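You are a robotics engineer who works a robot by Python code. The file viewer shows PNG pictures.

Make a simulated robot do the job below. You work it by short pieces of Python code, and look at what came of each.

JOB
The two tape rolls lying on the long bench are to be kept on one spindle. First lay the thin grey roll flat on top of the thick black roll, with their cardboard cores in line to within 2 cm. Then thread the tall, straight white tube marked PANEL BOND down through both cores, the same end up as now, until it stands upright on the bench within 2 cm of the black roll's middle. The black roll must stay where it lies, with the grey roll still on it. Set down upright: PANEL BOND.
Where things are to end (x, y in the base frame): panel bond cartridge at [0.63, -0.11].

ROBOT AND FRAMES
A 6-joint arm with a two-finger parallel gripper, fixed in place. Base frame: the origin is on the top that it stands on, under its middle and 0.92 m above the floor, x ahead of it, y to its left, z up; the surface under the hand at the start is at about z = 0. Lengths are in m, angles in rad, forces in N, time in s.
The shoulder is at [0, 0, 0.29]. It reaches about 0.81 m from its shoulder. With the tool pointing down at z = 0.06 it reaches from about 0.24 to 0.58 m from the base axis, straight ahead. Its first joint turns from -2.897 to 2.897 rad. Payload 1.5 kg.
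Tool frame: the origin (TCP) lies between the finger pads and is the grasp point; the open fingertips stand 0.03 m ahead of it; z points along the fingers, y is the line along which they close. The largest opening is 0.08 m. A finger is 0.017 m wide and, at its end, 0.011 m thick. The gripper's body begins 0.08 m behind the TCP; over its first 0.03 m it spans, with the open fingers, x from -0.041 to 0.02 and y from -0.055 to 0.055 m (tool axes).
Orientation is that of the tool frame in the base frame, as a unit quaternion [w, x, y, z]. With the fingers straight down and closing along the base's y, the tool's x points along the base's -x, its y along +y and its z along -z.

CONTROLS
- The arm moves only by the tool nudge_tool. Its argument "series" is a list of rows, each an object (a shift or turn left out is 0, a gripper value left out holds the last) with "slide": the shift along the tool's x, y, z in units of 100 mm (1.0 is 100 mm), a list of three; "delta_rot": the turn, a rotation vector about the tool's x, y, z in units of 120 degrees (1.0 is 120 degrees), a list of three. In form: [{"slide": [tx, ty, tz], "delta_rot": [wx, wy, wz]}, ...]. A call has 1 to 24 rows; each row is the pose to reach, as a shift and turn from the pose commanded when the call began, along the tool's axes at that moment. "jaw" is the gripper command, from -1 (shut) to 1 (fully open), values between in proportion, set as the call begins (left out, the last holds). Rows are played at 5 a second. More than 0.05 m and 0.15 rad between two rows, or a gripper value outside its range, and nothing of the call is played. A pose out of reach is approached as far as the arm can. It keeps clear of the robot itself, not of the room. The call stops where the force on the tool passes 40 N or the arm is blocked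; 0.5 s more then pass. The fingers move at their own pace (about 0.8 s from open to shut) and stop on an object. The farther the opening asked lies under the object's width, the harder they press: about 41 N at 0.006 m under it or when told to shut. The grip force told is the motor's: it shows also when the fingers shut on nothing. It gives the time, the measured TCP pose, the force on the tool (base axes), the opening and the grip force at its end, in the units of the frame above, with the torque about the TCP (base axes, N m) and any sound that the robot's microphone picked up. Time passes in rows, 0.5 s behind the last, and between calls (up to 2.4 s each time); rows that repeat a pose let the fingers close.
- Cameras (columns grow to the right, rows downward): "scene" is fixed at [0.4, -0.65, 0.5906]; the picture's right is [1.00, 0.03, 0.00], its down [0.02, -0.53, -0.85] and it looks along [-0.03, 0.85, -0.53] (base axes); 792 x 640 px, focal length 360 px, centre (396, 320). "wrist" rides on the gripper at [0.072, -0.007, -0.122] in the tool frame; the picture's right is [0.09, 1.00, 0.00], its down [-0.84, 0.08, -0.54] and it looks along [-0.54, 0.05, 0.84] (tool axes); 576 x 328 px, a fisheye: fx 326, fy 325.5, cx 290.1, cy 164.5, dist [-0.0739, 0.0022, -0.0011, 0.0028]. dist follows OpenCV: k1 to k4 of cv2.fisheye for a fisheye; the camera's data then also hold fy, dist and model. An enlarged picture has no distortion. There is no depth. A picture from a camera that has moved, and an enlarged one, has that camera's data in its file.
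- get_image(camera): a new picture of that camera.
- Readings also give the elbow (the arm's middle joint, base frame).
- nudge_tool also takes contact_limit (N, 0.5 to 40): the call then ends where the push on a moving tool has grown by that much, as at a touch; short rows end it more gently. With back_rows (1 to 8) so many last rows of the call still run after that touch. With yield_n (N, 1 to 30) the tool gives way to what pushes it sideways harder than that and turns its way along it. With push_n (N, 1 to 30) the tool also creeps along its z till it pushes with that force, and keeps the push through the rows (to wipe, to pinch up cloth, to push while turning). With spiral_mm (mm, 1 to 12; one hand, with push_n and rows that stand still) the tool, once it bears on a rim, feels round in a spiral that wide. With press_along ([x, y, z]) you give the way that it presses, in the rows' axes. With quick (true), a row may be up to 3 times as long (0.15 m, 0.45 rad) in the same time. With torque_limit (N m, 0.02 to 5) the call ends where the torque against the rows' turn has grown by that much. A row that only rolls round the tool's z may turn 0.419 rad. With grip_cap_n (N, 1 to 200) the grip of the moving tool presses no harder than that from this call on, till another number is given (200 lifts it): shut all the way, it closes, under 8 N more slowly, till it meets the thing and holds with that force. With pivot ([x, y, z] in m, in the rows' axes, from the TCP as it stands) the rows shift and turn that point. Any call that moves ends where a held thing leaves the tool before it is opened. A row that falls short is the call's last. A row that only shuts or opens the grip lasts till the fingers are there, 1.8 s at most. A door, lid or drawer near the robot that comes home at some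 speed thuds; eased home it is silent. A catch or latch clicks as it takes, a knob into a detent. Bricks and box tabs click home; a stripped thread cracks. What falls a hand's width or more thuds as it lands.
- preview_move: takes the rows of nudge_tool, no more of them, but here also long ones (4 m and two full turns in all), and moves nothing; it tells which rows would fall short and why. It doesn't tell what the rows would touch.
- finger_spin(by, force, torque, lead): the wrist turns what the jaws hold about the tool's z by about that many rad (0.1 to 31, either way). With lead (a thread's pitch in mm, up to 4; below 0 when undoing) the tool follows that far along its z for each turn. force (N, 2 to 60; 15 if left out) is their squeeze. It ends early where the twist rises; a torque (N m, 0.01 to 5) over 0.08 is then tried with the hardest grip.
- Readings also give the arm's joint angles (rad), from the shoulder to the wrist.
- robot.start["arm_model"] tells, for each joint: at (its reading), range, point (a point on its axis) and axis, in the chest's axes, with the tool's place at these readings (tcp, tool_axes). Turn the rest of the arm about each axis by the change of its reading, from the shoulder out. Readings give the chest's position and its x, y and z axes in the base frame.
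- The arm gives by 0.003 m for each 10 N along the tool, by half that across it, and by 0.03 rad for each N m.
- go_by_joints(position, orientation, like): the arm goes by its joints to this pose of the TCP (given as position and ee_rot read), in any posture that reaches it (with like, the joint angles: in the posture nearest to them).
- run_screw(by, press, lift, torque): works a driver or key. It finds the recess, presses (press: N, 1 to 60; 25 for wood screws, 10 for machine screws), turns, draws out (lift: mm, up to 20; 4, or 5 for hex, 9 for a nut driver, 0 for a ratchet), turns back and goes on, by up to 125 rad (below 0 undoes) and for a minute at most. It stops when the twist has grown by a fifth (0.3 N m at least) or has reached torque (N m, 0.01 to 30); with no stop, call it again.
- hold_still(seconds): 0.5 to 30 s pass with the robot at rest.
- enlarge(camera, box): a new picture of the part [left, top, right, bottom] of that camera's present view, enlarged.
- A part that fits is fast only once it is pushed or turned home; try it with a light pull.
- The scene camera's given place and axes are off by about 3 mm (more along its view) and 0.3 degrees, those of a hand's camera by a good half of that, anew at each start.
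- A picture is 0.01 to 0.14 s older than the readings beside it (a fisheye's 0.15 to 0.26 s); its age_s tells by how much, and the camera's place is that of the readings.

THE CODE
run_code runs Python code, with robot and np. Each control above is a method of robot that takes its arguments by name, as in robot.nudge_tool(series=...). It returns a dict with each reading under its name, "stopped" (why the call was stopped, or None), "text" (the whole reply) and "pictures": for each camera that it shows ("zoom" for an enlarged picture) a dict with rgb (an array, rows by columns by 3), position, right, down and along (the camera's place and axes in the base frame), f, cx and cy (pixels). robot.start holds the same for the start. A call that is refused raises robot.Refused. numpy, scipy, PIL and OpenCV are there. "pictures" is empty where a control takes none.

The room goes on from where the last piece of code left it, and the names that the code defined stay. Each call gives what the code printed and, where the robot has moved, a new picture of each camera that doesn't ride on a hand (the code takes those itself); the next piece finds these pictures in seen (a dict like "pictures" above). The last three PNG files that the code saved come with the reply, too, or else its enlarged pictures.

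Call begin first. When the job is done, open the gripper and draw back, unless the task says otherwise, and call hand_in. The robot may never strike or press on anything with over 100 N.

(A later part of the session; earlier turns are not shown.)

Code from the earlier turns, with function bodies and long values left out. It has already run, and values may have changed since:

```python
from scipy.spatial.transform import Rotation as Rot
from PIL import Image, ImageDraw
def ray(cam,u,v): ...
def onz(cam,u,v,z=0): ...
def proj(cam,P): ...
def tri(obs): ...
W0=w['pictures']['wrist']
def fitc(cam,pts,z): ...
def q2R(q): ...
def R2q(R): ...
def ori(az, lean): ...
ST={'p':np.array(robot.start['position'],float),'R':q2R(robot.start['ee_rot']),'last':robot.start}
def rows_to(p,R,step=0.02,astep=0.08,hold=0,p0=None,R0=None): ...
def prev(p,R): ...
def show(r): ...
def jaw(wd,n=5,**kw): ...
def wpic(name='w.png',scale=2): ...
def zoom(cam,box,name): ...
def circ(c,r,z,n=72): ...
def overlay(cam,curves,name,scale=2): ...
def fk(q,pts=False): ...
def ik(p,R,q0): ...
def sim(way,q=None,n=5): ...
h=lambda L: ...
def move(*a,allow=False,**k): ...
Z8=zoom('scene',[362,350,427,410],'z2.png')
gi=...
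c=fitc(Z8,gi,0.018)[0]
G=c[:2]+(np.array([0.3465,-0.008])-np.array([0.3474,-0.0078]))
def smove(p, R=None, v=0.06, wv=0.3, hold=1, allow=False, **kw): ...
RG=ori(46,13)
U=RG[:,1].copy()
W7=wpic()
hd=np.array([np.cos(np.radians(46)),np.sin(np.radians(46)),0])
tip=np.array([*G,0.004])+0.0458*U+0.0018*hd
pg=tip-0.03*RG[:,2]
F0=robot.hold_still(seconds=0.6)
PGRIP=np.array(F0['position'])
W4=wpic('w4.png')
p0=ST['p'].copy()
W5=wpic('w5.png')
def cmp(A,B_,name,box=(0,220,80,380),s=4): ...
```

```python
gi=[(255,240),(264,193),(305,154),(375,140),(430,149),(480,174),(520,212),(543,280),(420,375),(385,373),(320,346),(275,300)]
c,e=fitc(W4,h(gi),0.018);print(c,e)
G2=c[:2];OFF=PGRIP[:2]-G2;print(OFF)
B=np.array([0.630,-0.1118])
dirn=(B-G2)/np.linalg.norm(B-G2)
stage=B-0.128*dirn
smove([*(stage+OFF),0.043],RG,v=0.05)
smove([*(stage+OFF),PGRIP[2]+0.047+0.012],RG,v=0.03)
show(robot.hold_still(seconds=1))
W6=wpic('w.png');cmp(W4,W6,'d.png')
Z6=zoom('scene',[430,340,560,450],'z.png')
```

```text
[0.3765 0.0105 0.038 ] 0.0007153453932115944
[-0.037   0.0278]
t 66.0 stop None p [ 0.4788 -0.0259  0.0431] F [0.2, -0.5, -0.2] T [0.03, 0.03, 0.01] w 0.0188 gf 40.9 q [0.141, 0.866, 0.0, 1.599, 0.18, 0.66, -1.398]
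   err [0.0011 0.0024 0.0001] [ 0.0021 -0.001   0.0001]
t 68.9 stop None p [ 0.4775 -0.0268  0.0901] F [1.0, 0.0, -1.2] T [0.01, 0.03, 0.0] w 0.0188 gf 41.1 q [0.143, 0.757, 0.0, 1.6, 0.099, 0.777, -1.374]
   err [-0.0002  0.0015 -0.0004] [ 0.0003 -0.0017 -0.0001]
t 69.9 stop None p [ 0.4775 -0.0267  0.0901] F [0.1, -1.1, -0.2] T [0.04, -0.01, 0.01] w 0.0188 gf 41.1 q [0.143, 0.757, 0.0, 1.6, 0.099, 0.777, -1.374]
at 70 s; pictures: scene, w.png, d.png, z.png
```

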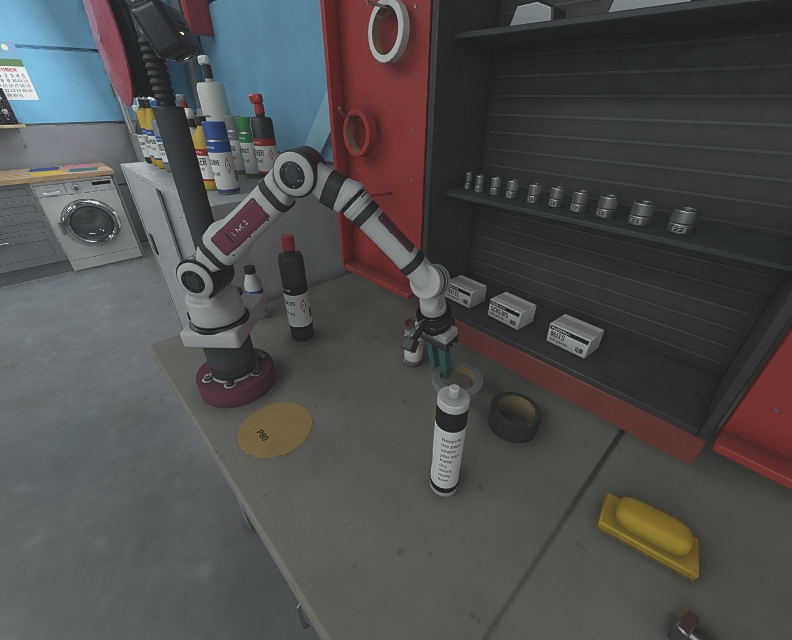

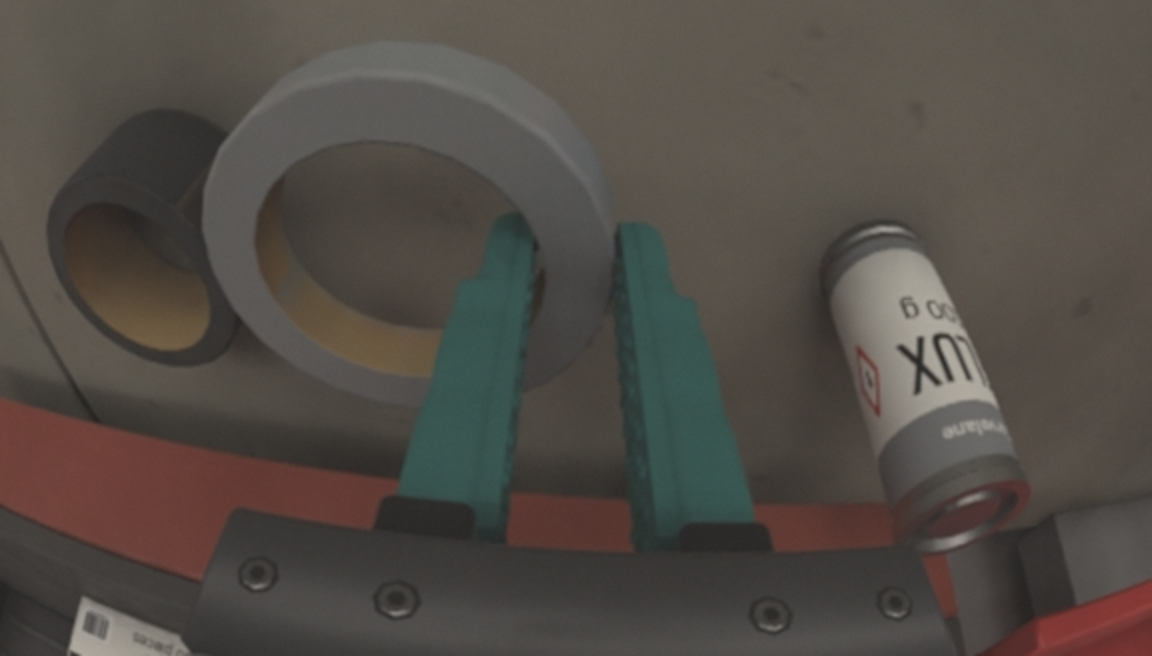

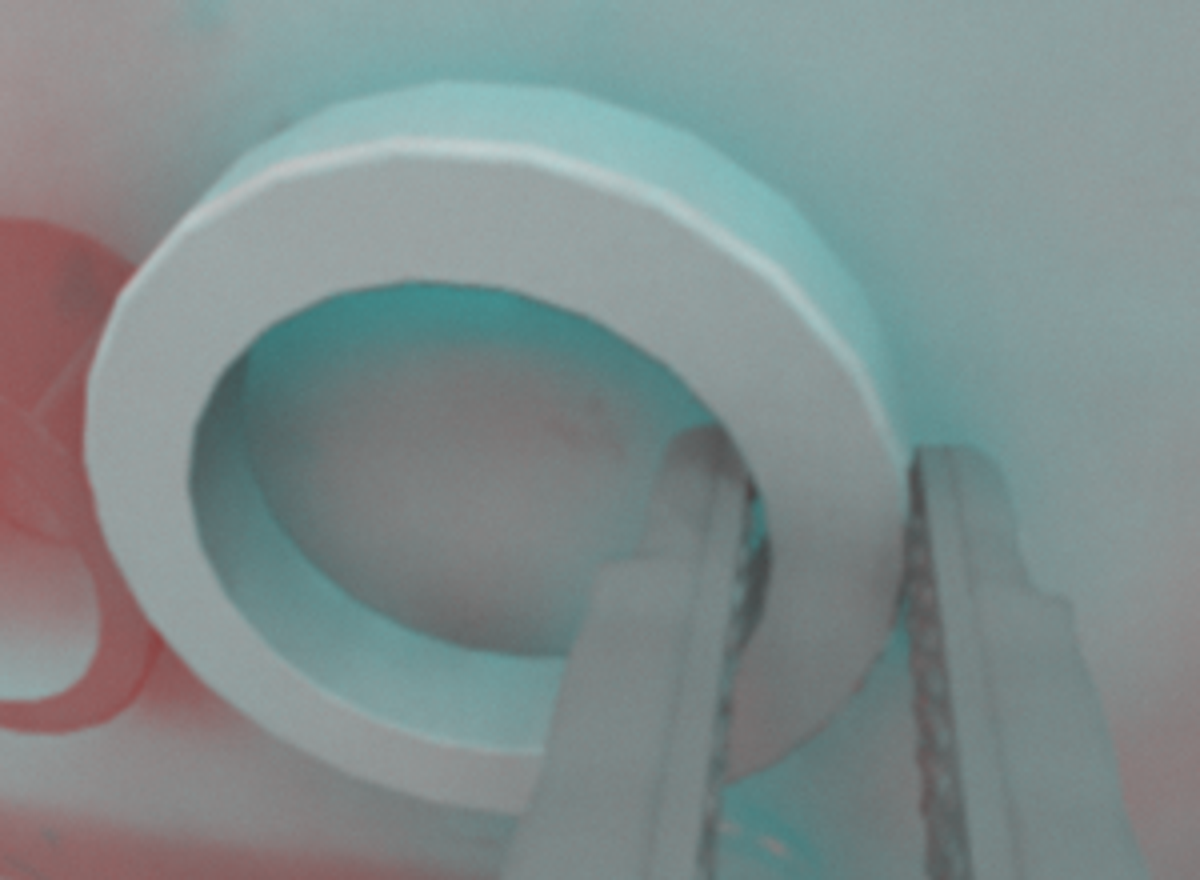

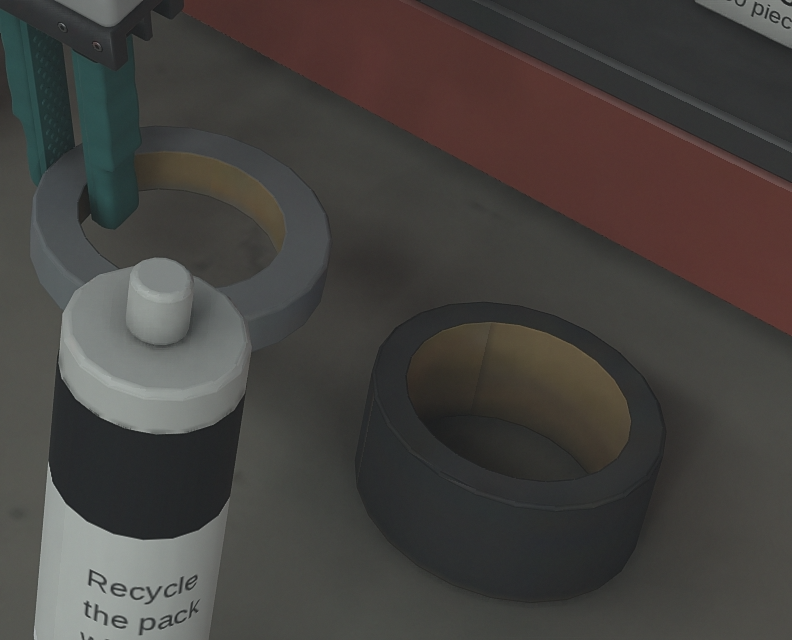

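```python
tgt=np.array([*(B+OFF-[0,0.001]),PGRIP[2]+0.047+0.012])
print(prev(tgt,RG))
smove(tgt,RG,v=0.045,hold=2)
L=robot.hold_still(seconds=0.8);show(L)
W6=wpic('w.png')
Gc=np.array(L['position'][:2])-OFF;print('grey centre',Gc)
overlay(W6,[circ(B,0.038,0.0475),circ(B,0.038,0.0),circ(B,0.0494,0.0)],'w.png')
Z6=zoom('scene',[475,365,560,450],'z.png')
```

```text
every row is in reach
t 75.7 stop None p [ 0.5934 -0.0828  0.0896] F [-0.3, -0.5, -0.5] T [0.03, 0.05, 0.0] w 0.0188 gf 41.6 q [0.211, 1.234, 0.0, 0.627, -0.18, 1.377, -1.478]
   err [ 0.0004  0.0022 -0.0009] [ 0.0003 -0.0017 -0.0001]
t 76.5 stop None p [ 0.5933 -0.0827  0.0896] F [-0.6, -0.6, -0.5] T [0.02, 0.0, 0.02] w 0.0188 gf 41.3 q [0.211, 1.234, 0.0, 0.628, -0.178, 1.377, -1.478]
grey centre [ 0.6303 -0.1105]
at 77 s; pictures: scene, w.png, z.png
```

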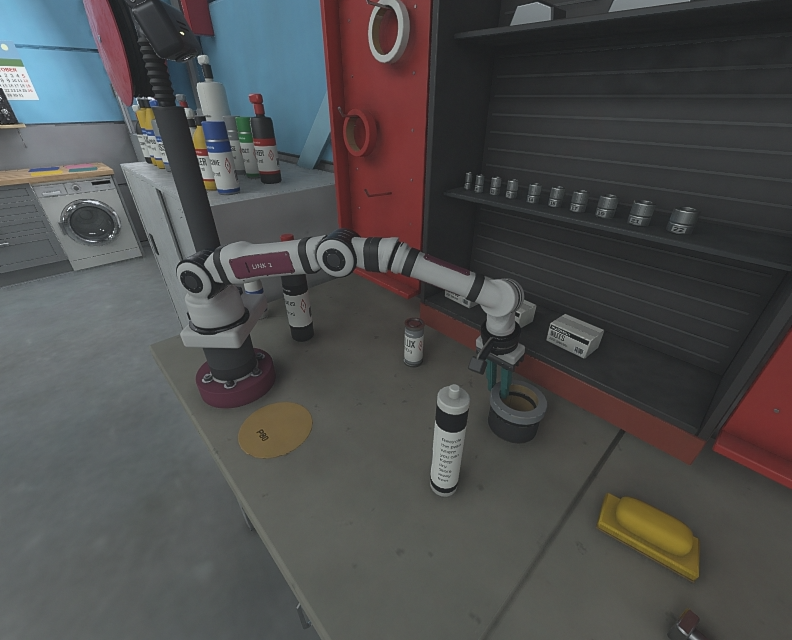

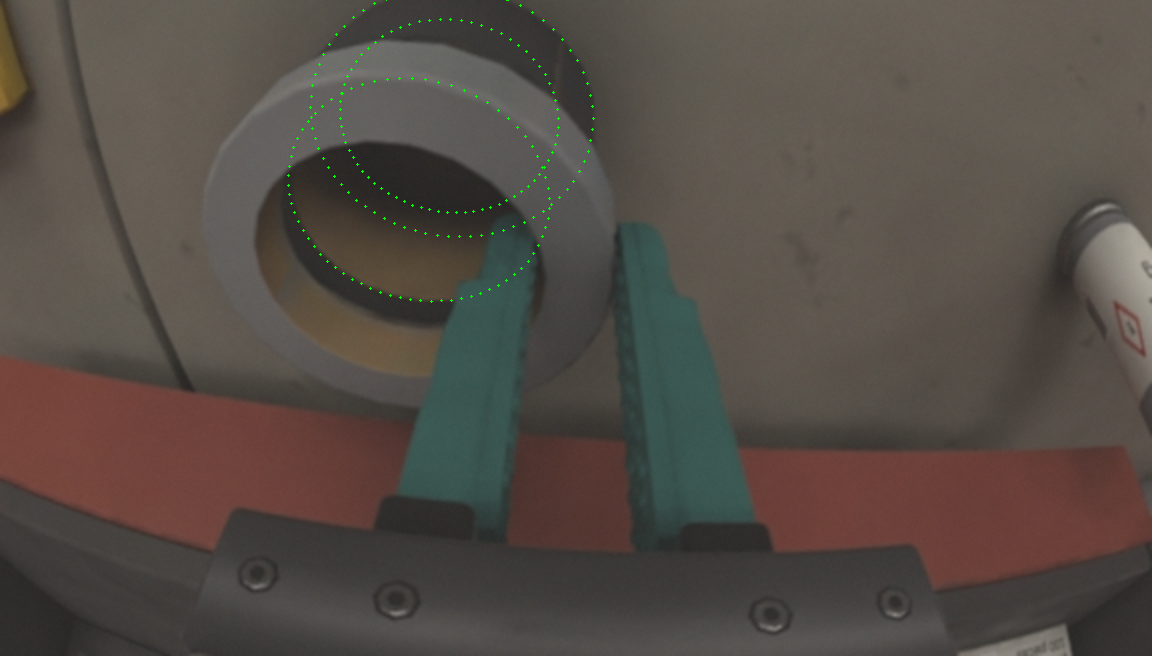

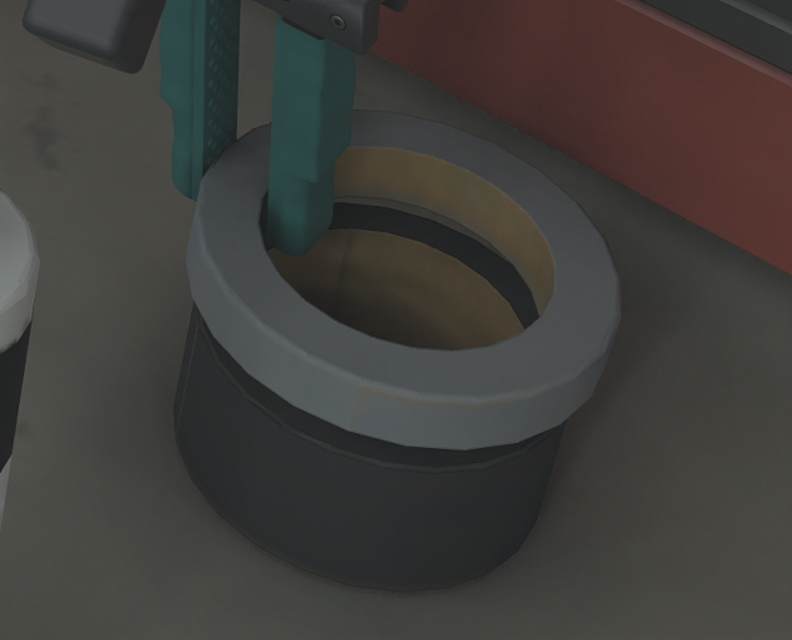

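```python
gi=[(345,150),(385,146),(450,160),(510,195),(545,235),(556,275),(540,318),(495,345),(445,350),(370,335),(300,297),(265,250),(261,215)]
zt=L['position'][2]-PGRIP[2]+0.018
print(zt,fitc(Z6,gi,zt))
print('black wrist',fitc(W6,h([(293,200),(305,235),(335,268),(380,292),(430,299),(450,297)]),0.0475))
smove(ST['p']+[-0.0005,-0.001,-0.007],RG,v=0.02)
r=move(ST['p']+[0,0,-0.012],RG,step=0.0007,contact_limit=3,allow=True,hold=0)
show(robot.hold_still(seconds=0.8))
W6=wpic('w.png')
Z6=zoom('scene',[475,365,560,450],'z.png')
```

```text
0.0761 (array([ 0.6314, -0.1103,  0.0383]), np.float64(0.0010144740298405064))
black wrist (array([ 0.6334, -0.1117,  0.0351]), np.float64(0.00017865897630769956))
t 77.4 stop None p [ 0.5921 -0.0841  0.0849] F [0.8, 0.6, -1.1] T [0.07, 0.02, -0.01] w 0.0188 gf 41.5 q [0.213, 1.241, 0.0, 0.632, -0.171, 1.361, -1.477]
   err [-0.0004  0.0019  0.0014] [ 0.0029 -0.0028  0.0001]
t 80.0 stop stopped in row 10: the force on the tool changed by as much as was asked; the commanded pose now lies on the row's line, as far along as the tool got p [ 0.5937 -0.0844  0.0805] F [-0.4, 0.0, -0.1] T [-0.07, 0.02, -0.03] w 0.0188 gf 40.9 q [0.211, 1.25, 0.0, 0.635, -0.169, 1.342, -1.468]
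t: 80.0
position: [0.5937, -0.0844, 0.0805]
ee_rot: [0.106, -0.388, 0.915, 0.041]
force: [-0.4, 0.0, -0.1]
ft_torque: [-0.07, 0.02, -0.03]
width: 0.0188
gripper_force: 40.9
joint angles: [0.211, 1.25, 0.0, 0.635, -0.169, 1.342, -1.468]
elbow: [0.2883, -0.0634, 0.353]
joints allow a turn about the tool's z of: [4.363, -1.396]
chest position: [0.0005, 0.0002, 0.2908]
chest axes: [[1.0, 0.0, 0.0], [0.0, 1.0, 0.0], [0.0, 0.0, 1.0]]
stopped in row 10: the force on the tool changed by as much as was asked; the commanded pose now lies on the row's line, as far along as the tool got
t 80.8 stop None p [ 0.5937 -0.0844  0.0805] F [-1.5, -0.2, 1.0] T [-0.11, 0.06, -0.06] w 0.0188 gf 41.2 q [0.211, 1.25, 0.0, 0.635, -0.169, 1.342, -1.468]
at 81 s; pictures: scene, w.png, z.png
```

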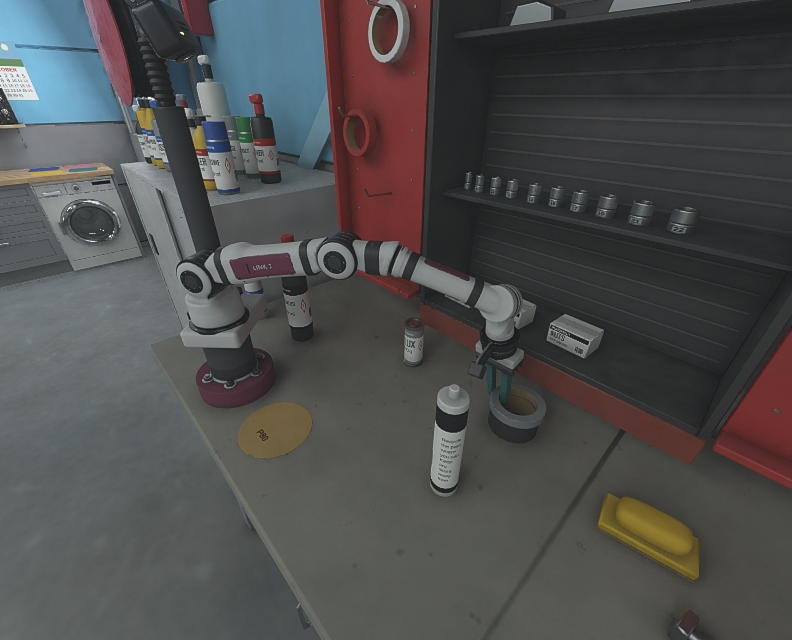

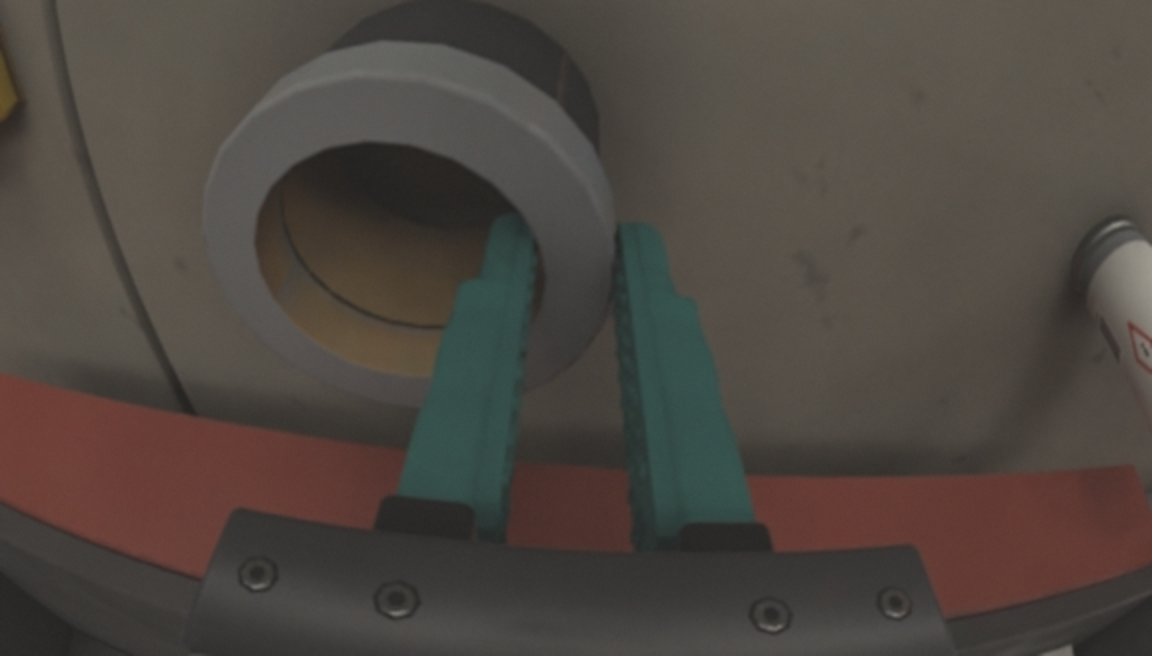

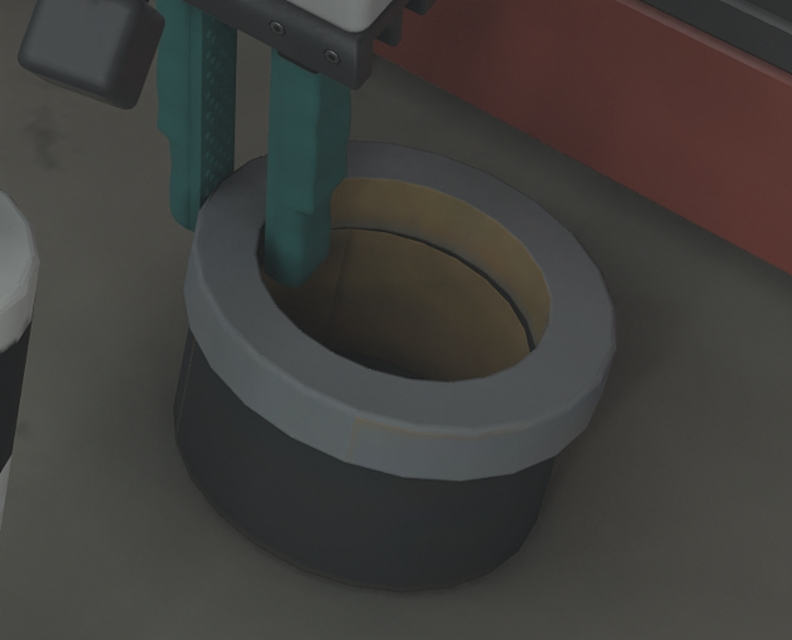

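```python
jaw(0.03,n=4)
jaw(0.044,n=3)
smove(ST['p']-0.05*RG[:,2],RG,v=0.04)
Z6=zoom('scene',[475,365,560,450],'z.png')
RT=ori(-20,45)
q=sim([([0.45,-0.06,0.22],RG),([0.36,-0.13,0.26],RT),([0.385,-0.223,0.25],RT),([0.473,-0.255,0.165],RT),([0.473,-0.255,0.19],RT),([0.55,-0.18,0.19],RT),([0.55,-0.18,0.25],RT),([0.63,-0.11,0.25],RT),([0.63,-0.11,0.165],RT)],n=2)
```

```text
t 81.9 stop None p [ 0.5939 -0.0846  0.0807] F [-0.6, -0.1, 0.0] T [0.03, 0.03, -0.04] w 0.03 gf 0.1 q [0.211, 1.265, 0.0, 0.602, -0.182, 1.374, -1.475]
t 82.9 stop None p [ 0.5939 -0.0846  0.0806] F [0.0, 0.1, -0.5] T [0.0, 0.0, 0.02] w 0.0441 gf 0.0 q [0.211, 1.265, 0.0, 0.602, -0.182, 1.374, -1.473]
t 85.3 stop None p [ 0.5875 -0.0903  0.1281] F [0.1, 0.7, -0.5] T [-0.03, 0.01, 0.03] w 0.0441 gf 0.2 q [0.229, 1.169, 0.0, 0.625, -0.22, 1.477, -1.518]
   err [ 0.0016  0.0022 -0.0011] [0.003  0.0059 0.0045]
   [ 0.23  0.76  1.25 -0.1   1.2  -1.47] 0.0
   [ 0.23  0.48  1.58 -0.08  1.15 -1.47] 0.0
 at [ 0.45 -0.06  0.22] elbow [ 0.1602 -0.037   0.5438] wrist [ 0.4148 -0.0965  0.4392]
   [ 0.34  0.14  2.09  0.3   0.56 -1.08] 0.0
   [ 0.35 -0.1   2.44 -0.14  0.02  0.13] 0.0
 at [ 0.36 -0.13  0.26] elbow [ 0.0016 -0.0002  0.5923] wrist [ 0.2105 -0.0755  0.4191]
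   [ 0.5   0.01  2.34  1.46  0.13 -1.63] 0.0
   [ 0.62  0.13  2.22  1.38  0.22 -1.69] 0.0
 at [ 0.385 -0.223  0.25 ] elbow [ 0.0564 -0.0399  0.5843] wrist [ 0.2354 -0.1686  0.409 ]
   [ 0.59  0.35  2.09  1.93  0.21 -2.21] 0.0
   [ 0.56  0.57  1.92  2.2   0.22 -2.47] 0.0
 at [ 0.473 -0.255  0.165] elbow [ 0.1585 -0.098   0.5281] wrist [ 0.3234 -0.2005  0.324 ]
   [ 0.56  0.54  1.92  2.04  0.2  -2.3 ] 0.0
   [ 0.56  0.51  1.91  1.84  0.18 -2.08] 0.0
 at [ 0.473 -0.255  0.19 ] elbow [ 0.1464 -0.0905  0.5385] wrist [ 0.3234 -0.2006  0.349 ]
   [ 0.42  0.55  1.83  1.97  0.07 -2.06] 0.0
   [ 0.3   0.61  1.72  2.27 -0.05 -2.22] 0.0
 at [ 0.55 -0.18  0.19] elbow [ 0.1871 -0.0585  0.5203] wrist [ 0.4004 -0.1256  0.349 ]
   [ 0.3   0.55  1.7   2.89 -0.13 -2.8 ] 0.0
   [ 0.3   0.5   1.66  3.04 -0.23 -2.9 ] 0.0
 at [ 0.55 -0.18  0.25] elbow [ 0.1625 -0.0507  0.5399] wrist [ 0.4004 -0.1255  0.409 ]
   [ 0.2   0.59  1.51  2.85 -0.33 -2.59] 0.0
   [ 0.12  0.7   1.31  2.82 -0.46 -2.45] 0.0
 at [ 0.63 -0.11  0.25] elbow [ 0.2158 -0.0248  0.5004] wrist [ 0.4804 -0.0555  0.409 ]
   [ 0.12  0.76  1.36  2.64 -0.34 -2.32] 0.0
   [ 0.12  0.83  1.39  2.36 -0.25 -2.08] 0.0
 at [ 0.63  -0.11   0.165] elbow [ 0.2412 -0.0278  0.4702] wrist [ 0.4804 -0.0556  0.324 ]
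at 85 s; pictures: scene, z.png
```

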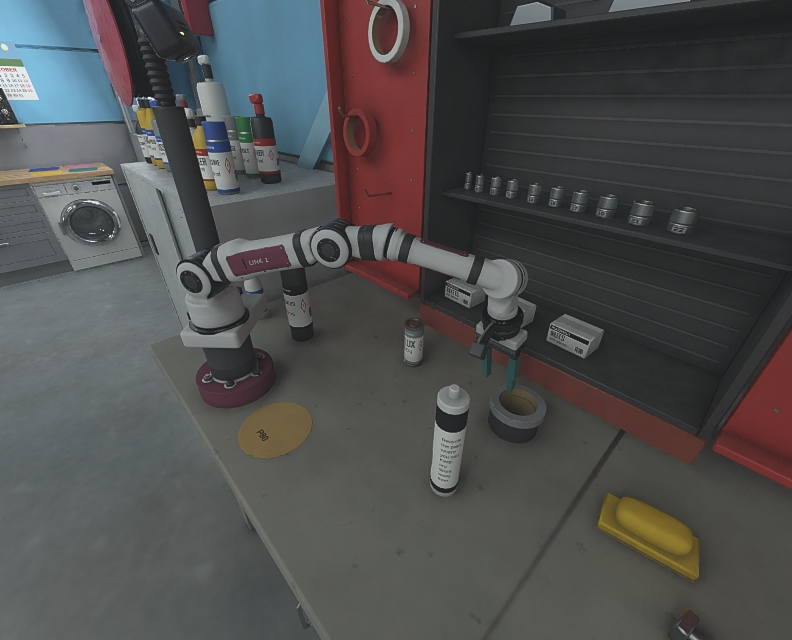

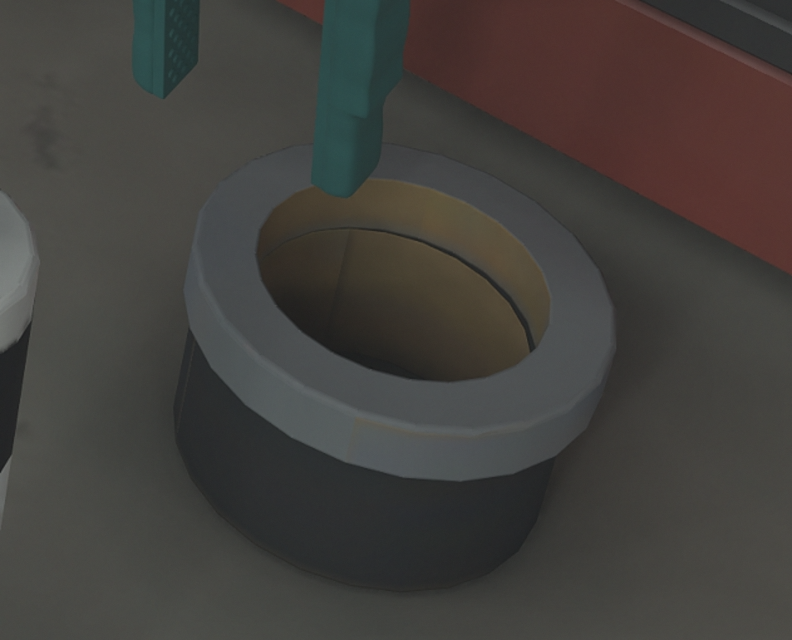

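```python
RT=ori(-18,25)
q=sim([([0.45,-0.06,0.24],RG),([0.38,-0.16,0.29],RT),([0.432,-0.242,0.265],RT),([0.473,-0.255,0.168],RT),([0.473,-0.255,0.18],RT),([0.55,-0.18,0.18],RT),([0.55,-0.18,0.25],RT),([0.63,-0.11,0.25],RT),([0.63,-0.11,0.168],RT),([0.585,-0.096,0.27],RT)],n=2)
smove([0.50,-0.06,0.20],RG,v=0.12)
smove([0.38,-0.13,0.29],RT,v=0.12,wv=0.5,jaw=1.0)
smove([0.36,-0.26,0.24],ori(-18,20),v=0.12,hold=3)
W9=wpic('w.png')
```

```text
[ 0.23  0.75  1.23 -0.12  1.23 -1.48] 0.0
   [ 0.23  0.45  1.54 -0.11  1.22 -1.47] 0.0
 at [ 0.45 -0.06  0.24] elbow [ 0.1544 -0.0357  0.5476] wrist [ 0.4148 -0.0965  0.4592]
   [ 0.34  0.23  1.8  -0.04  0.96 -0.97] 0.0
   [ 0.42  0.07  1.94 -0.14  0.8  -0.37] 0.0
 at [ 0.38 -0.16  0.29] elbow [ 0.0477 -0.0211  0.5878] wrist [ 0.2896 -0.1306  0.4939]
   [ 0.5   0.22  1.81 -0.09  0.8  -0.47] 0.0
   [ 0.56  0.37  1.64 -0.06  0.83 -0.56] 0.0
 at [ 0.432 -0.242  0.265] elbow [ 0.1155 -0.0715  0.5601] wrist [ 0.3416 -0.2126  0.4689]
   [ 0.55  0.49  1.63 -0.01  0.7  -0.53] 0.0
   [ 0.53  0.63  1.58  0.04  0.59 -0.52] 0.0
 at [ 0.473 -0.255  0.168] elbow [ 0.1739 -0.1022  0.5152] wrist [ 0.3826 -0.2256  0.3719]
   [ 0.53  0.62  1.57  0.03  0.61 -0.52] 0.0
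   [ 0.53  0.61  1.57  0.02  0.63 -0.51] 0.0
 at [ 0.473 -0.255  0.18 ] elbow [ 0.1699 -0.0999  0.5192] wrist [ 0.3826 -0.2256  0.3839]
   [ 0.42  0.66  1.47 -0.09  0.66 -0.34] 0.0
   [ 0.32  0.74  1.34 -0.19  0.73 -0.19] 0.0
 at [ 0.55 -0.18  0.18] elbow [ 0.2129 -0.0695  0.4931] wrist [ 0.4596 -0.1506  0.3839]
   [ 0.32  0.69  1.29 -0.22  0.84 -0.23] 0.0
   [ 0.32  0.66  1.22 -0.25  0.97 -0.26] 0.0
 at [ 0.55 -0.18  0.25] elbow [ 0.1973 -0.0644  0.5099] wrist [ 0.4596 -0.1506  0.4539]
   [ 0.23  0.78  1.   -0.34  1.08 -0.19] 0.0
   [ 0.15  0.97  0.65 -0.44  1.29 -0.17] 0.0
 at [ 0.63 -0.11  0.25] elbow [ 0.2616 -0.0389  0.4364] wrist [ 0.5396 -0.0806  0.4539]
   [ 0.15  0.97  0.79 -0.39  1.12 -0.1 ] 0.0
   [ 0.15  1.    0.87 -0.35  0.98 -0.05] 0.0
 at [ 0.63  -0.11   0.168] elbow [ 0.2665 -0.0396  0.4271] wrist [ 0.5396 -0.0806  0.3719]
   [ 0.14  0.84  1.   -0.37  1.02 -0.06] 0.0
   [ 0.13  0.71  1.06 -0.39  1.11 -0.08] 0.0
 at [ 0.585 -0.096  0.27 ] elbow [ 0.2166 -0.029   0.499 ] wrist [ 0.4946 -0.0666  0.4739]
t 87.2 stop None p [ 0.5002 -0.0605  0.2007] F [-0.4, 0.7, 0.3] T [-0.04, -0.01, 0.0] w 0.0441 gf 0.2 q [0.206, 0.665, 0.0, 1.333, -0.112, 1.222, -1.452]
   err [ 0.0002 -0.0005  0.0007] [-0.0004  0.0044  0.0022]
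t 91.2 stop None p [ 0.3816 -0.1305  0.2912] F [-0.6, -1.0, -0.1] T [-0.01, 0.0, 0.01] w 0.0798 gf 0.1 q [0.337, 0.047, 0.0, 1.965, -0.194, 0.817, -0.248]
   err [ 0.0016 -0.0005  0.0012] [0.0045 0.0071 0.0022]
t 93.9 stop None p [ 0.3614 -0.2605  0.2402] F [-0.3, 0.1, 0.6] T [0.04, 0.02, 0.0] w 0.0798 gf 0.0 q [0.689, 0.302, 0.0, 1.798, -0.031, 0.853, -0.724]
   err [ 0.0014 -0.0005  0.0002] [0.0053 0.0086 0.003 ]
at 94 s; pictures: scene, w.png
```

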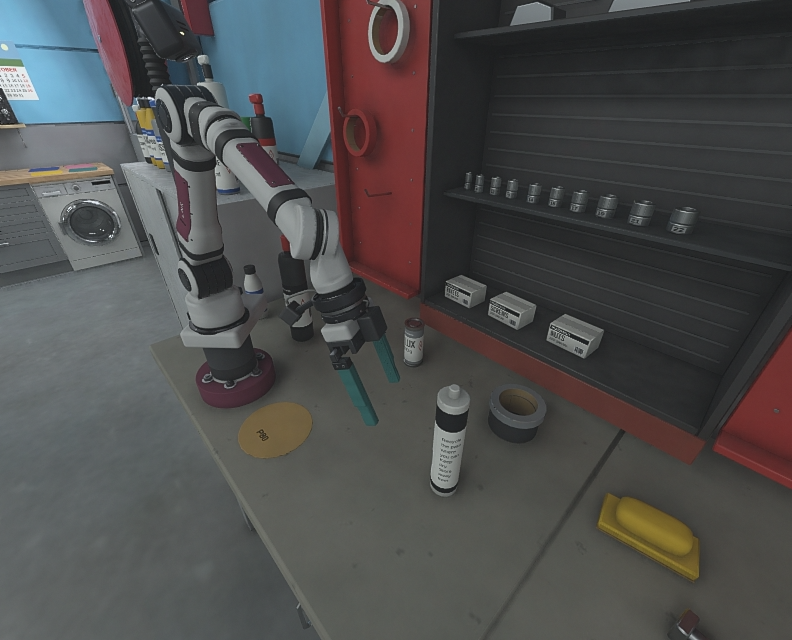

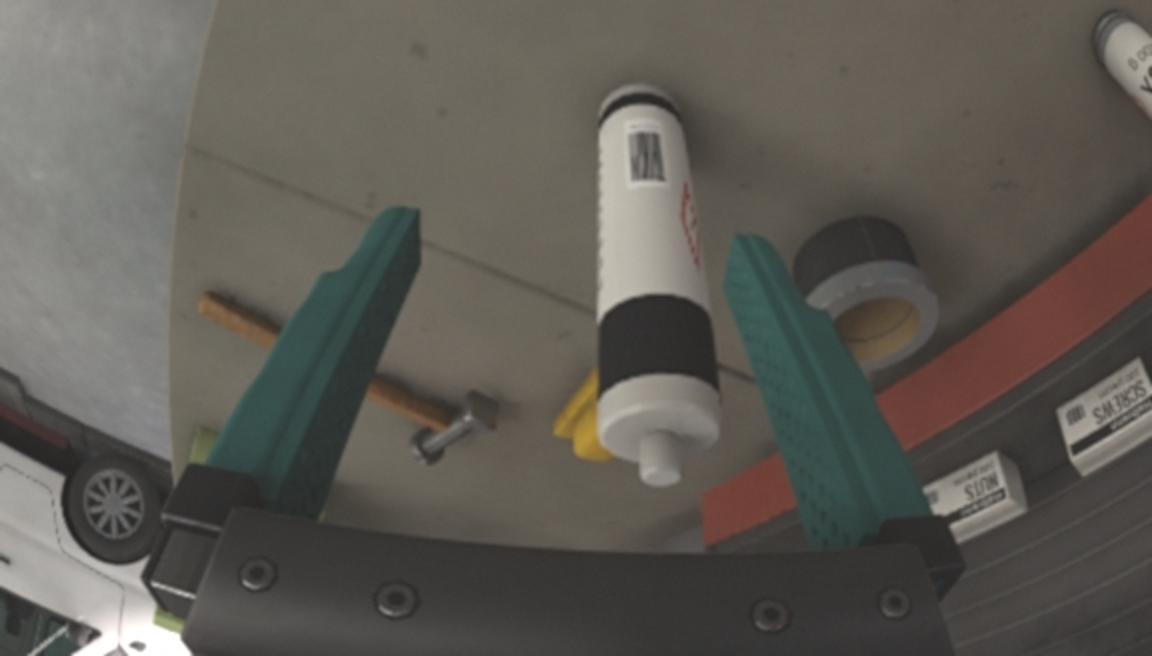

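```python
RV=ori(-105,18)
q=sim([([0.39,-0.14,0.29],ori(-50,18)),([0.505,-0.135,0.24],RV)],n=3)
print('tip',tri([(Zc,418,62),(W9,(661+.5)/2-.5,(475+.5)/2-.5),(W0,115,137)]))
smove([0.39,-0.14,0.29],ori(-50,18),v=0.12,wv=0.5)
smove([0.505,-0.135,0.24],RV,v=0.12,wv=0.5,hold=3)
W10=robot.get_image(camera='wrist')['pictures']['wrist']
Image.fromarray(W10['rgb']).rotate(180).resize((1152,656),Image.BICUBIC).save('w.png')
```

```text
[ 0.55  0.22  1.85 -0.2   0.86 -0.29] 0.0
   [ 0.39  0.19  1.83 -0.38  0.95  0.11] 0.0
   [ 0.25  0.18  1.77 -0.52  1.11  0.44] 0.0
 at [ 0.39 -0.14  0.29] elbow [ 0.0825 -0.0204  0.5802] wrist [ 0.3454 -0.0867  0.504 ]
   [ 0.18  0.37  1.57 -0.65  1.24  0.8 ] 0.0
   [ 0.14  0.59  1.28 -0.75  1.45  1.05] 0.0
   [ 0.13  0.85  0.87 -0.86  1.77  1.19] 0.0
 at [ 0.505 -0.135  0.24 ] elbow [ 0.2441 -0.0315  0.4656] wrist [ 0.5232 -0.0679  0.454 ]
tip (array([ 0.4723, -0.2554,  0.2302]), [np.float64(0.0011381565473357557), np.float64(0.00020521372703806402), np.float64(0.0010319038964587439)])
t 96.3 stop None p [ 0.3919 -0.1407  0.2883] F [-0.1, -0.6, -0.3] T [-0.01, -0.01, -0.01] w 0.0798 gf 0.0 q [0.25, 0.195, 0.0, 1.751, -0.522, 1.117, 0.424]
   err [ 0.0019 -0.0007 -0.0017] [0.0022 0.0053 0.0029]
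t 100.1 stop None p [ 0.5057 -0.1346  0.2398] F [0.7, 0.7, -0.5] T [0.01, 0.0, -0.04] w 0.0798 gf 0.1 q [0.131, 0.867, 0.0, 0.836, -0.871, 1.801, 1.166]
   err [ 0.0007  0.0004 -0.0002] [0.0056 0.0046 0.0054]
at 100 s; pictures: scene, w.png
```

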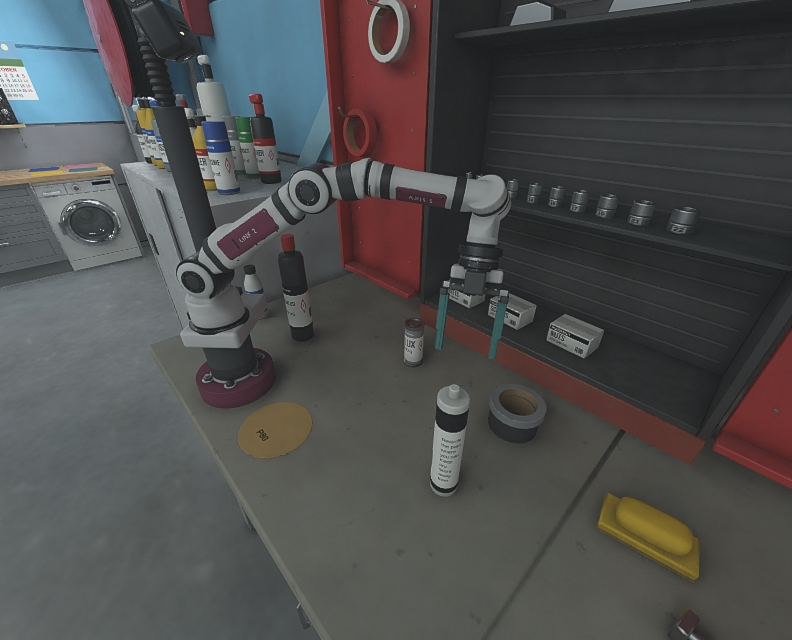

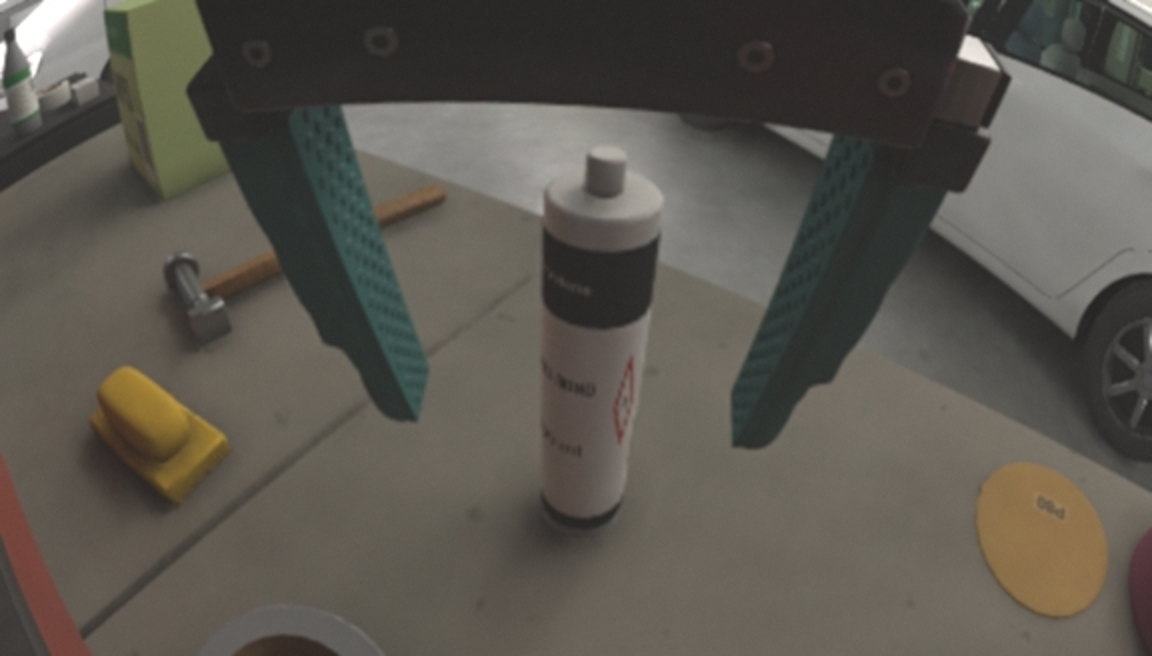

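```python
c=robot.enlarge(camera='wrist',box=[235,85,335,175])['pictures']['zoom']
Image.fromarray(c['rgb']).rotate(180).save('lab.png')
u,v=(1151-607+.5)/2-.5,(655-152+.5)/2-.5
print('tip',tri([(Zc,418,62),(W9,(661+.5)/2-.5,(475+.5)/2-.5),(W0,115,137),(W10,u,v)]))
T=np.array([0.4726,-0.2553])
# the measured orientation has a small standing offset: take it out
L=ST['last'];ST['R']=q2R(L['ee_rot']);ST['p']=np.array(L['position'])
smove([0.43,-0.17,0.30],ori(-55,20),v=0.12,wv=0.5)
pt=np.array([*T,0.168])
smove(pt-0.12*RT[:,2],RT,v=0.10,wv=0.5,hold=3)
W11=wpic('w.png')
overlay(W11,[circ(T,0.024,0.213),circ(T,0.024,0.0),circ(T,0.007,0.232,20)],'w.png')
```

```text
tip (array([ 0.4713, -0.2554,  0.2311]), [np.float64(0.0019774776969663146), np.float64(0.0005630140946673892), np.float64(0.0005167220844439974), np.float64(0.0015537629424366667)])
t 103.2 stop None p [ 0.4314 -0.1705  0.2997] F [-0.4, -0.5, 0.3] T [0.0, 0.01, 0.01] w 0.0798 gf 0.0 q [0.269, 0.323, 0.0, 1.548, -0.586, 1.187, 0.476]
   err [ 0.0014 -0.0005 -0.0003] [-0.0029 -0.0031 -0.0026]
t 106.1 stop None p [ 0.4248 -0.2408  0.2773] F [0.1, -0.3, 1.2] T [0.03, 0.01, 0.0] w 0.0798 gf 0.0 q [0.562, 0.328, 0.0, 1.649, -0.075, 0.864, -0.557]
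   err [ 0.0004 -0.0012  0.0005] [ 0.0011 -0.0032 -0.0086]
at 106 s; pictures: scene, lab.png, w.png
```

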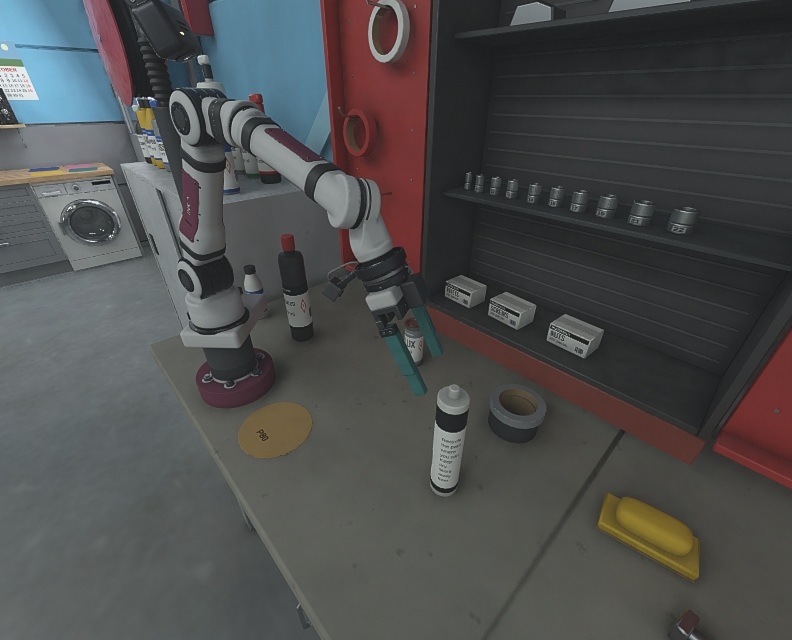

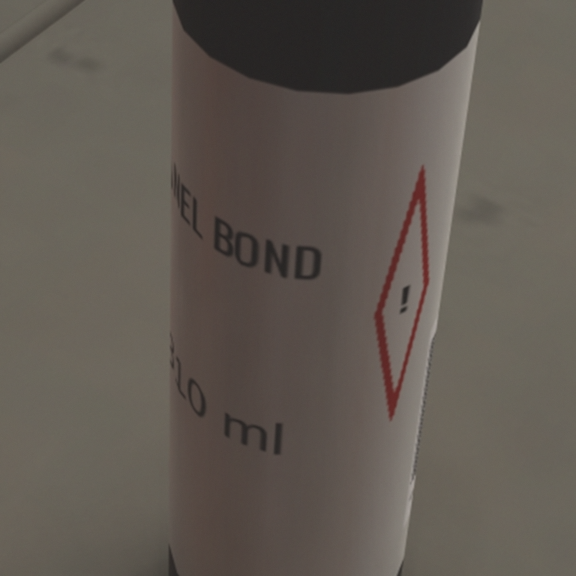

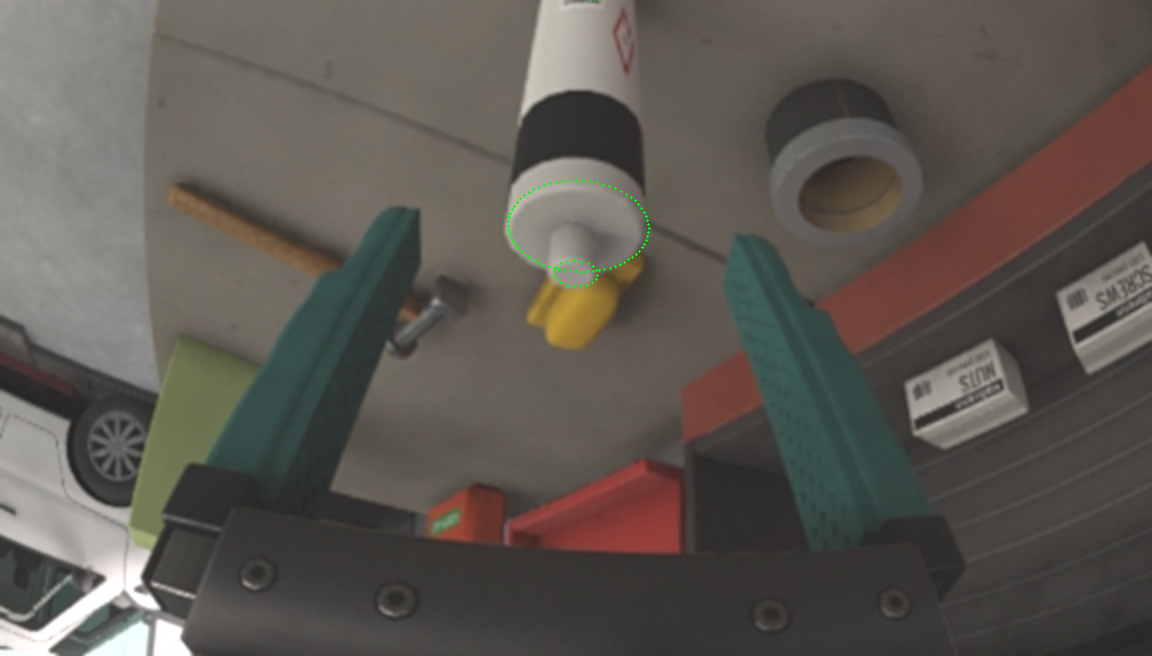

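```python
pt=np.array([*T,0.168])+0.001*RT[:,1]
smove(pt-0.06*RT[:,2],RT,v=0.05)
r=move(pt,RT,step=0.005,contact_limit=4,hold=2)
W12=wpic('w.png')
Z12=zoom('scene',[390,350,540,505],'z.png')
```

```text
t 108.6 stop None p [ 0.4488 -0.2463  0.2228] F [0.9, 0.2, -0.2] T [-0.04, -0.06, 0.0] w 0.0798 gf 0.1 q [0.545, 0.469, 0.0, 1.641, -0.016, 0.707, -0.524]
   err [0.     0.0002 0.0004] [ 0.0014 -0.0012 -0.0087]
t 111.9 stop None p [ 0.4743 -0.2547  0.1679] F [-0.5, -0.2, -0.7] T [0.0, 0.0, 0.02] w 0.0798 gf 0.1 q [0.531, 0.632, 0.0, 1.58, 0.035, 0.588, -0.504]
   err [ 0.0014 -0.0004 -0.0001] [ 0.0014 -0.0012 -0.0087]
at 112 s; pictures: scene, w.png, z.png
```

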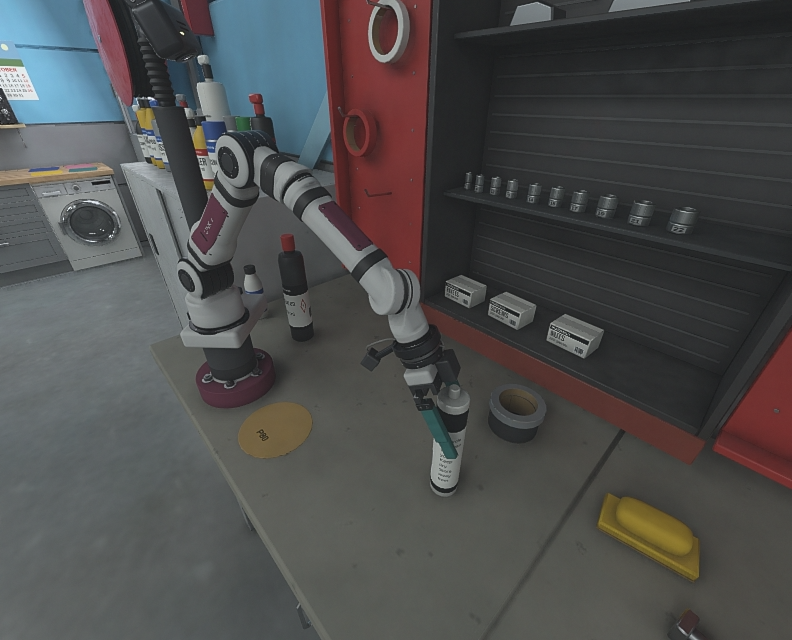

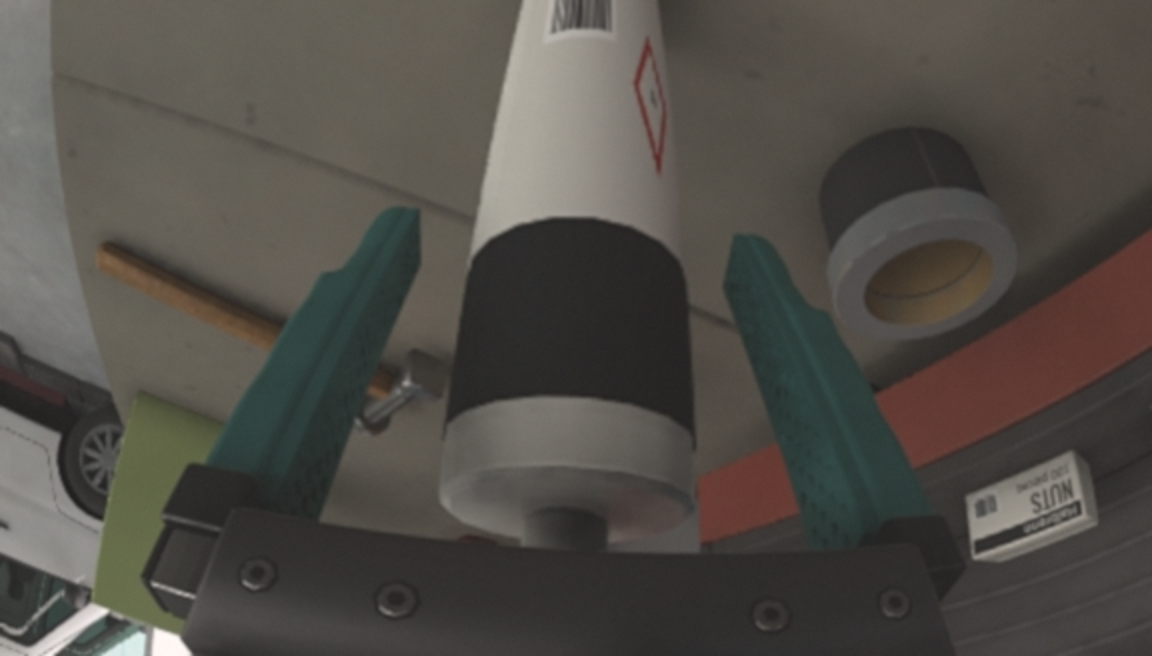

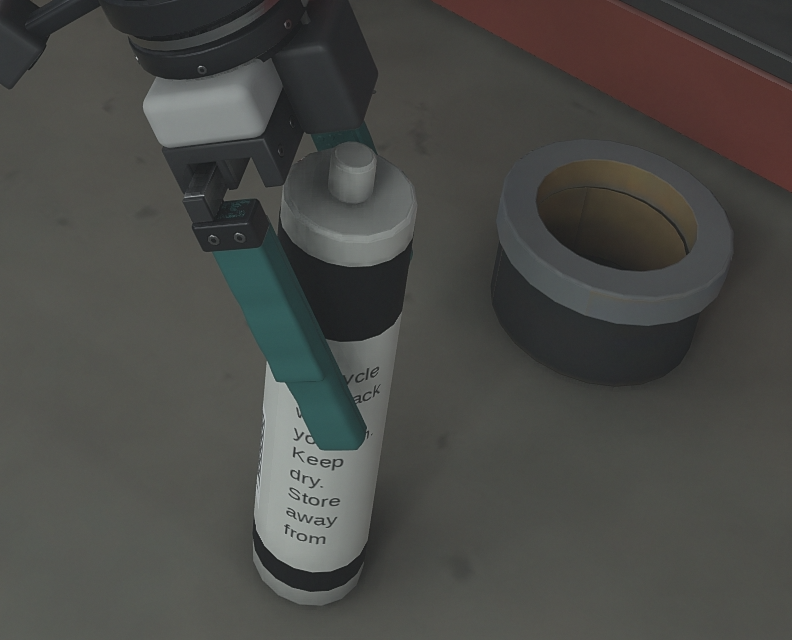

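```python
jaw(0.058,n=3)
jaw(0.0,n=8,grip_cap_n=7)
jaw(0.0,n=4,grip_cap_n=200)
F0=robot.hold_still(seconds=0.6);show(F0)
PT=np.array(F0['position']);RTG=q2R(F0['ee_rot'])
WA=wpic('wa.png')
ZA=zoom('scene',[390,350,540,505],'za.png')
smove(ST['p']+[0,0,0.008],v=0.02)
show(robot.hold_still(seconds=3))
smove(ST['p']+[0.02,0.02,0.0],v=0.06)
show(robot.hold_still(seconds=2))
WB=wpic('w.png');cmp(WA,WB,'d.png',box=(0,300,150,450),s=3)
ZB=zoom('scene',[390,350,540,505],'z.png')
```

```text
t 113.0 stop None p [ 0.4742 -0.2548  0.1678] F [0.0, 0.0, 0.0] T [0.02, 0.02, 0.03] w 0.0579 gf 0.1 q [0.534, 0.632, 0.0, 1.58, 0.044, 0.59, -0.522]
t 115.6 stop None p [ 0.4743 -0.2547  0.1678] F [0.3, -0.8, 0.2] T [0.0, 0.03, 0.0] w 0.0477 gf 8.2 q [0.532, 0.632, 0.0, 1.58, 0.042, 0.588, -0.52]
t 116.5 stop None p [ 0.4743 -0.2547  0.1678] F [-0.6, 0.3, 0.8] T [0.0, 0.03, 0.01] w 0.0475 gf 39.8 q [0.532, 0.632, 0.0, 1.58, 0.042, 0.59, -0.518]
t 117.1 stop None p [ 0.4743 -0.2547  0.1678] F [-0.3, -0.5, -0.2] T [-0.02, 0.02, 0.02] w 0.0475 gf 40.3 q [0.532, 0.632, 0.0, 1.58, 0.042, 0.59, -0.518]
t 118.3 stop None p [ 0.4722 -0.2544  0.1751] F [-0.5, -0.1, -4.1] T [0.01, -0.01, -0.01] w 0.0475 gf 39.7 q [0.534, 0.614, 0.0, 1.574, 0.028, 0.614, -0.52]
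   err [-0.0007 -0.0001 -0.0009] [ 0.0005 -0.0026  0.0037]
t 121.3 stop None p [ 0.4723 -0.2543  0.1754] F [0.3, -0.7, -5.0] T [-0.01, 0.02, 0.0] w 0.0475 gf 40.1 q [0.534, 0.616, 0.0, 1.573, 0.03, 0.614, -0.52]
t 122.4 stop None p [ 0.4922 -0.2342  0.1751] F [0.1, -0.8, -4.4] T [0.04, -0.01, 0.02] w 0.0475 gf 39.7 q [0.473, 0.639, 0.0, 1.536, -0.028, 0.623, -0.419]
   err [-0.0007  0.0001 -0.0009] [ 0.0005 -0.0026  0.0037]
t 124.4 stop None p [ 0.4921 -0.2342  0.1751] F [0.6, -0.5, -4.7] T [0.01, 0.01, 0.01] w 0.0475 gf 39.7 q [0.473, 0.639, 0.0, 1.536, -0.024, 0.621, -0.421]
at 124 s; pictures: scene, w.png, d.png, z.png
```

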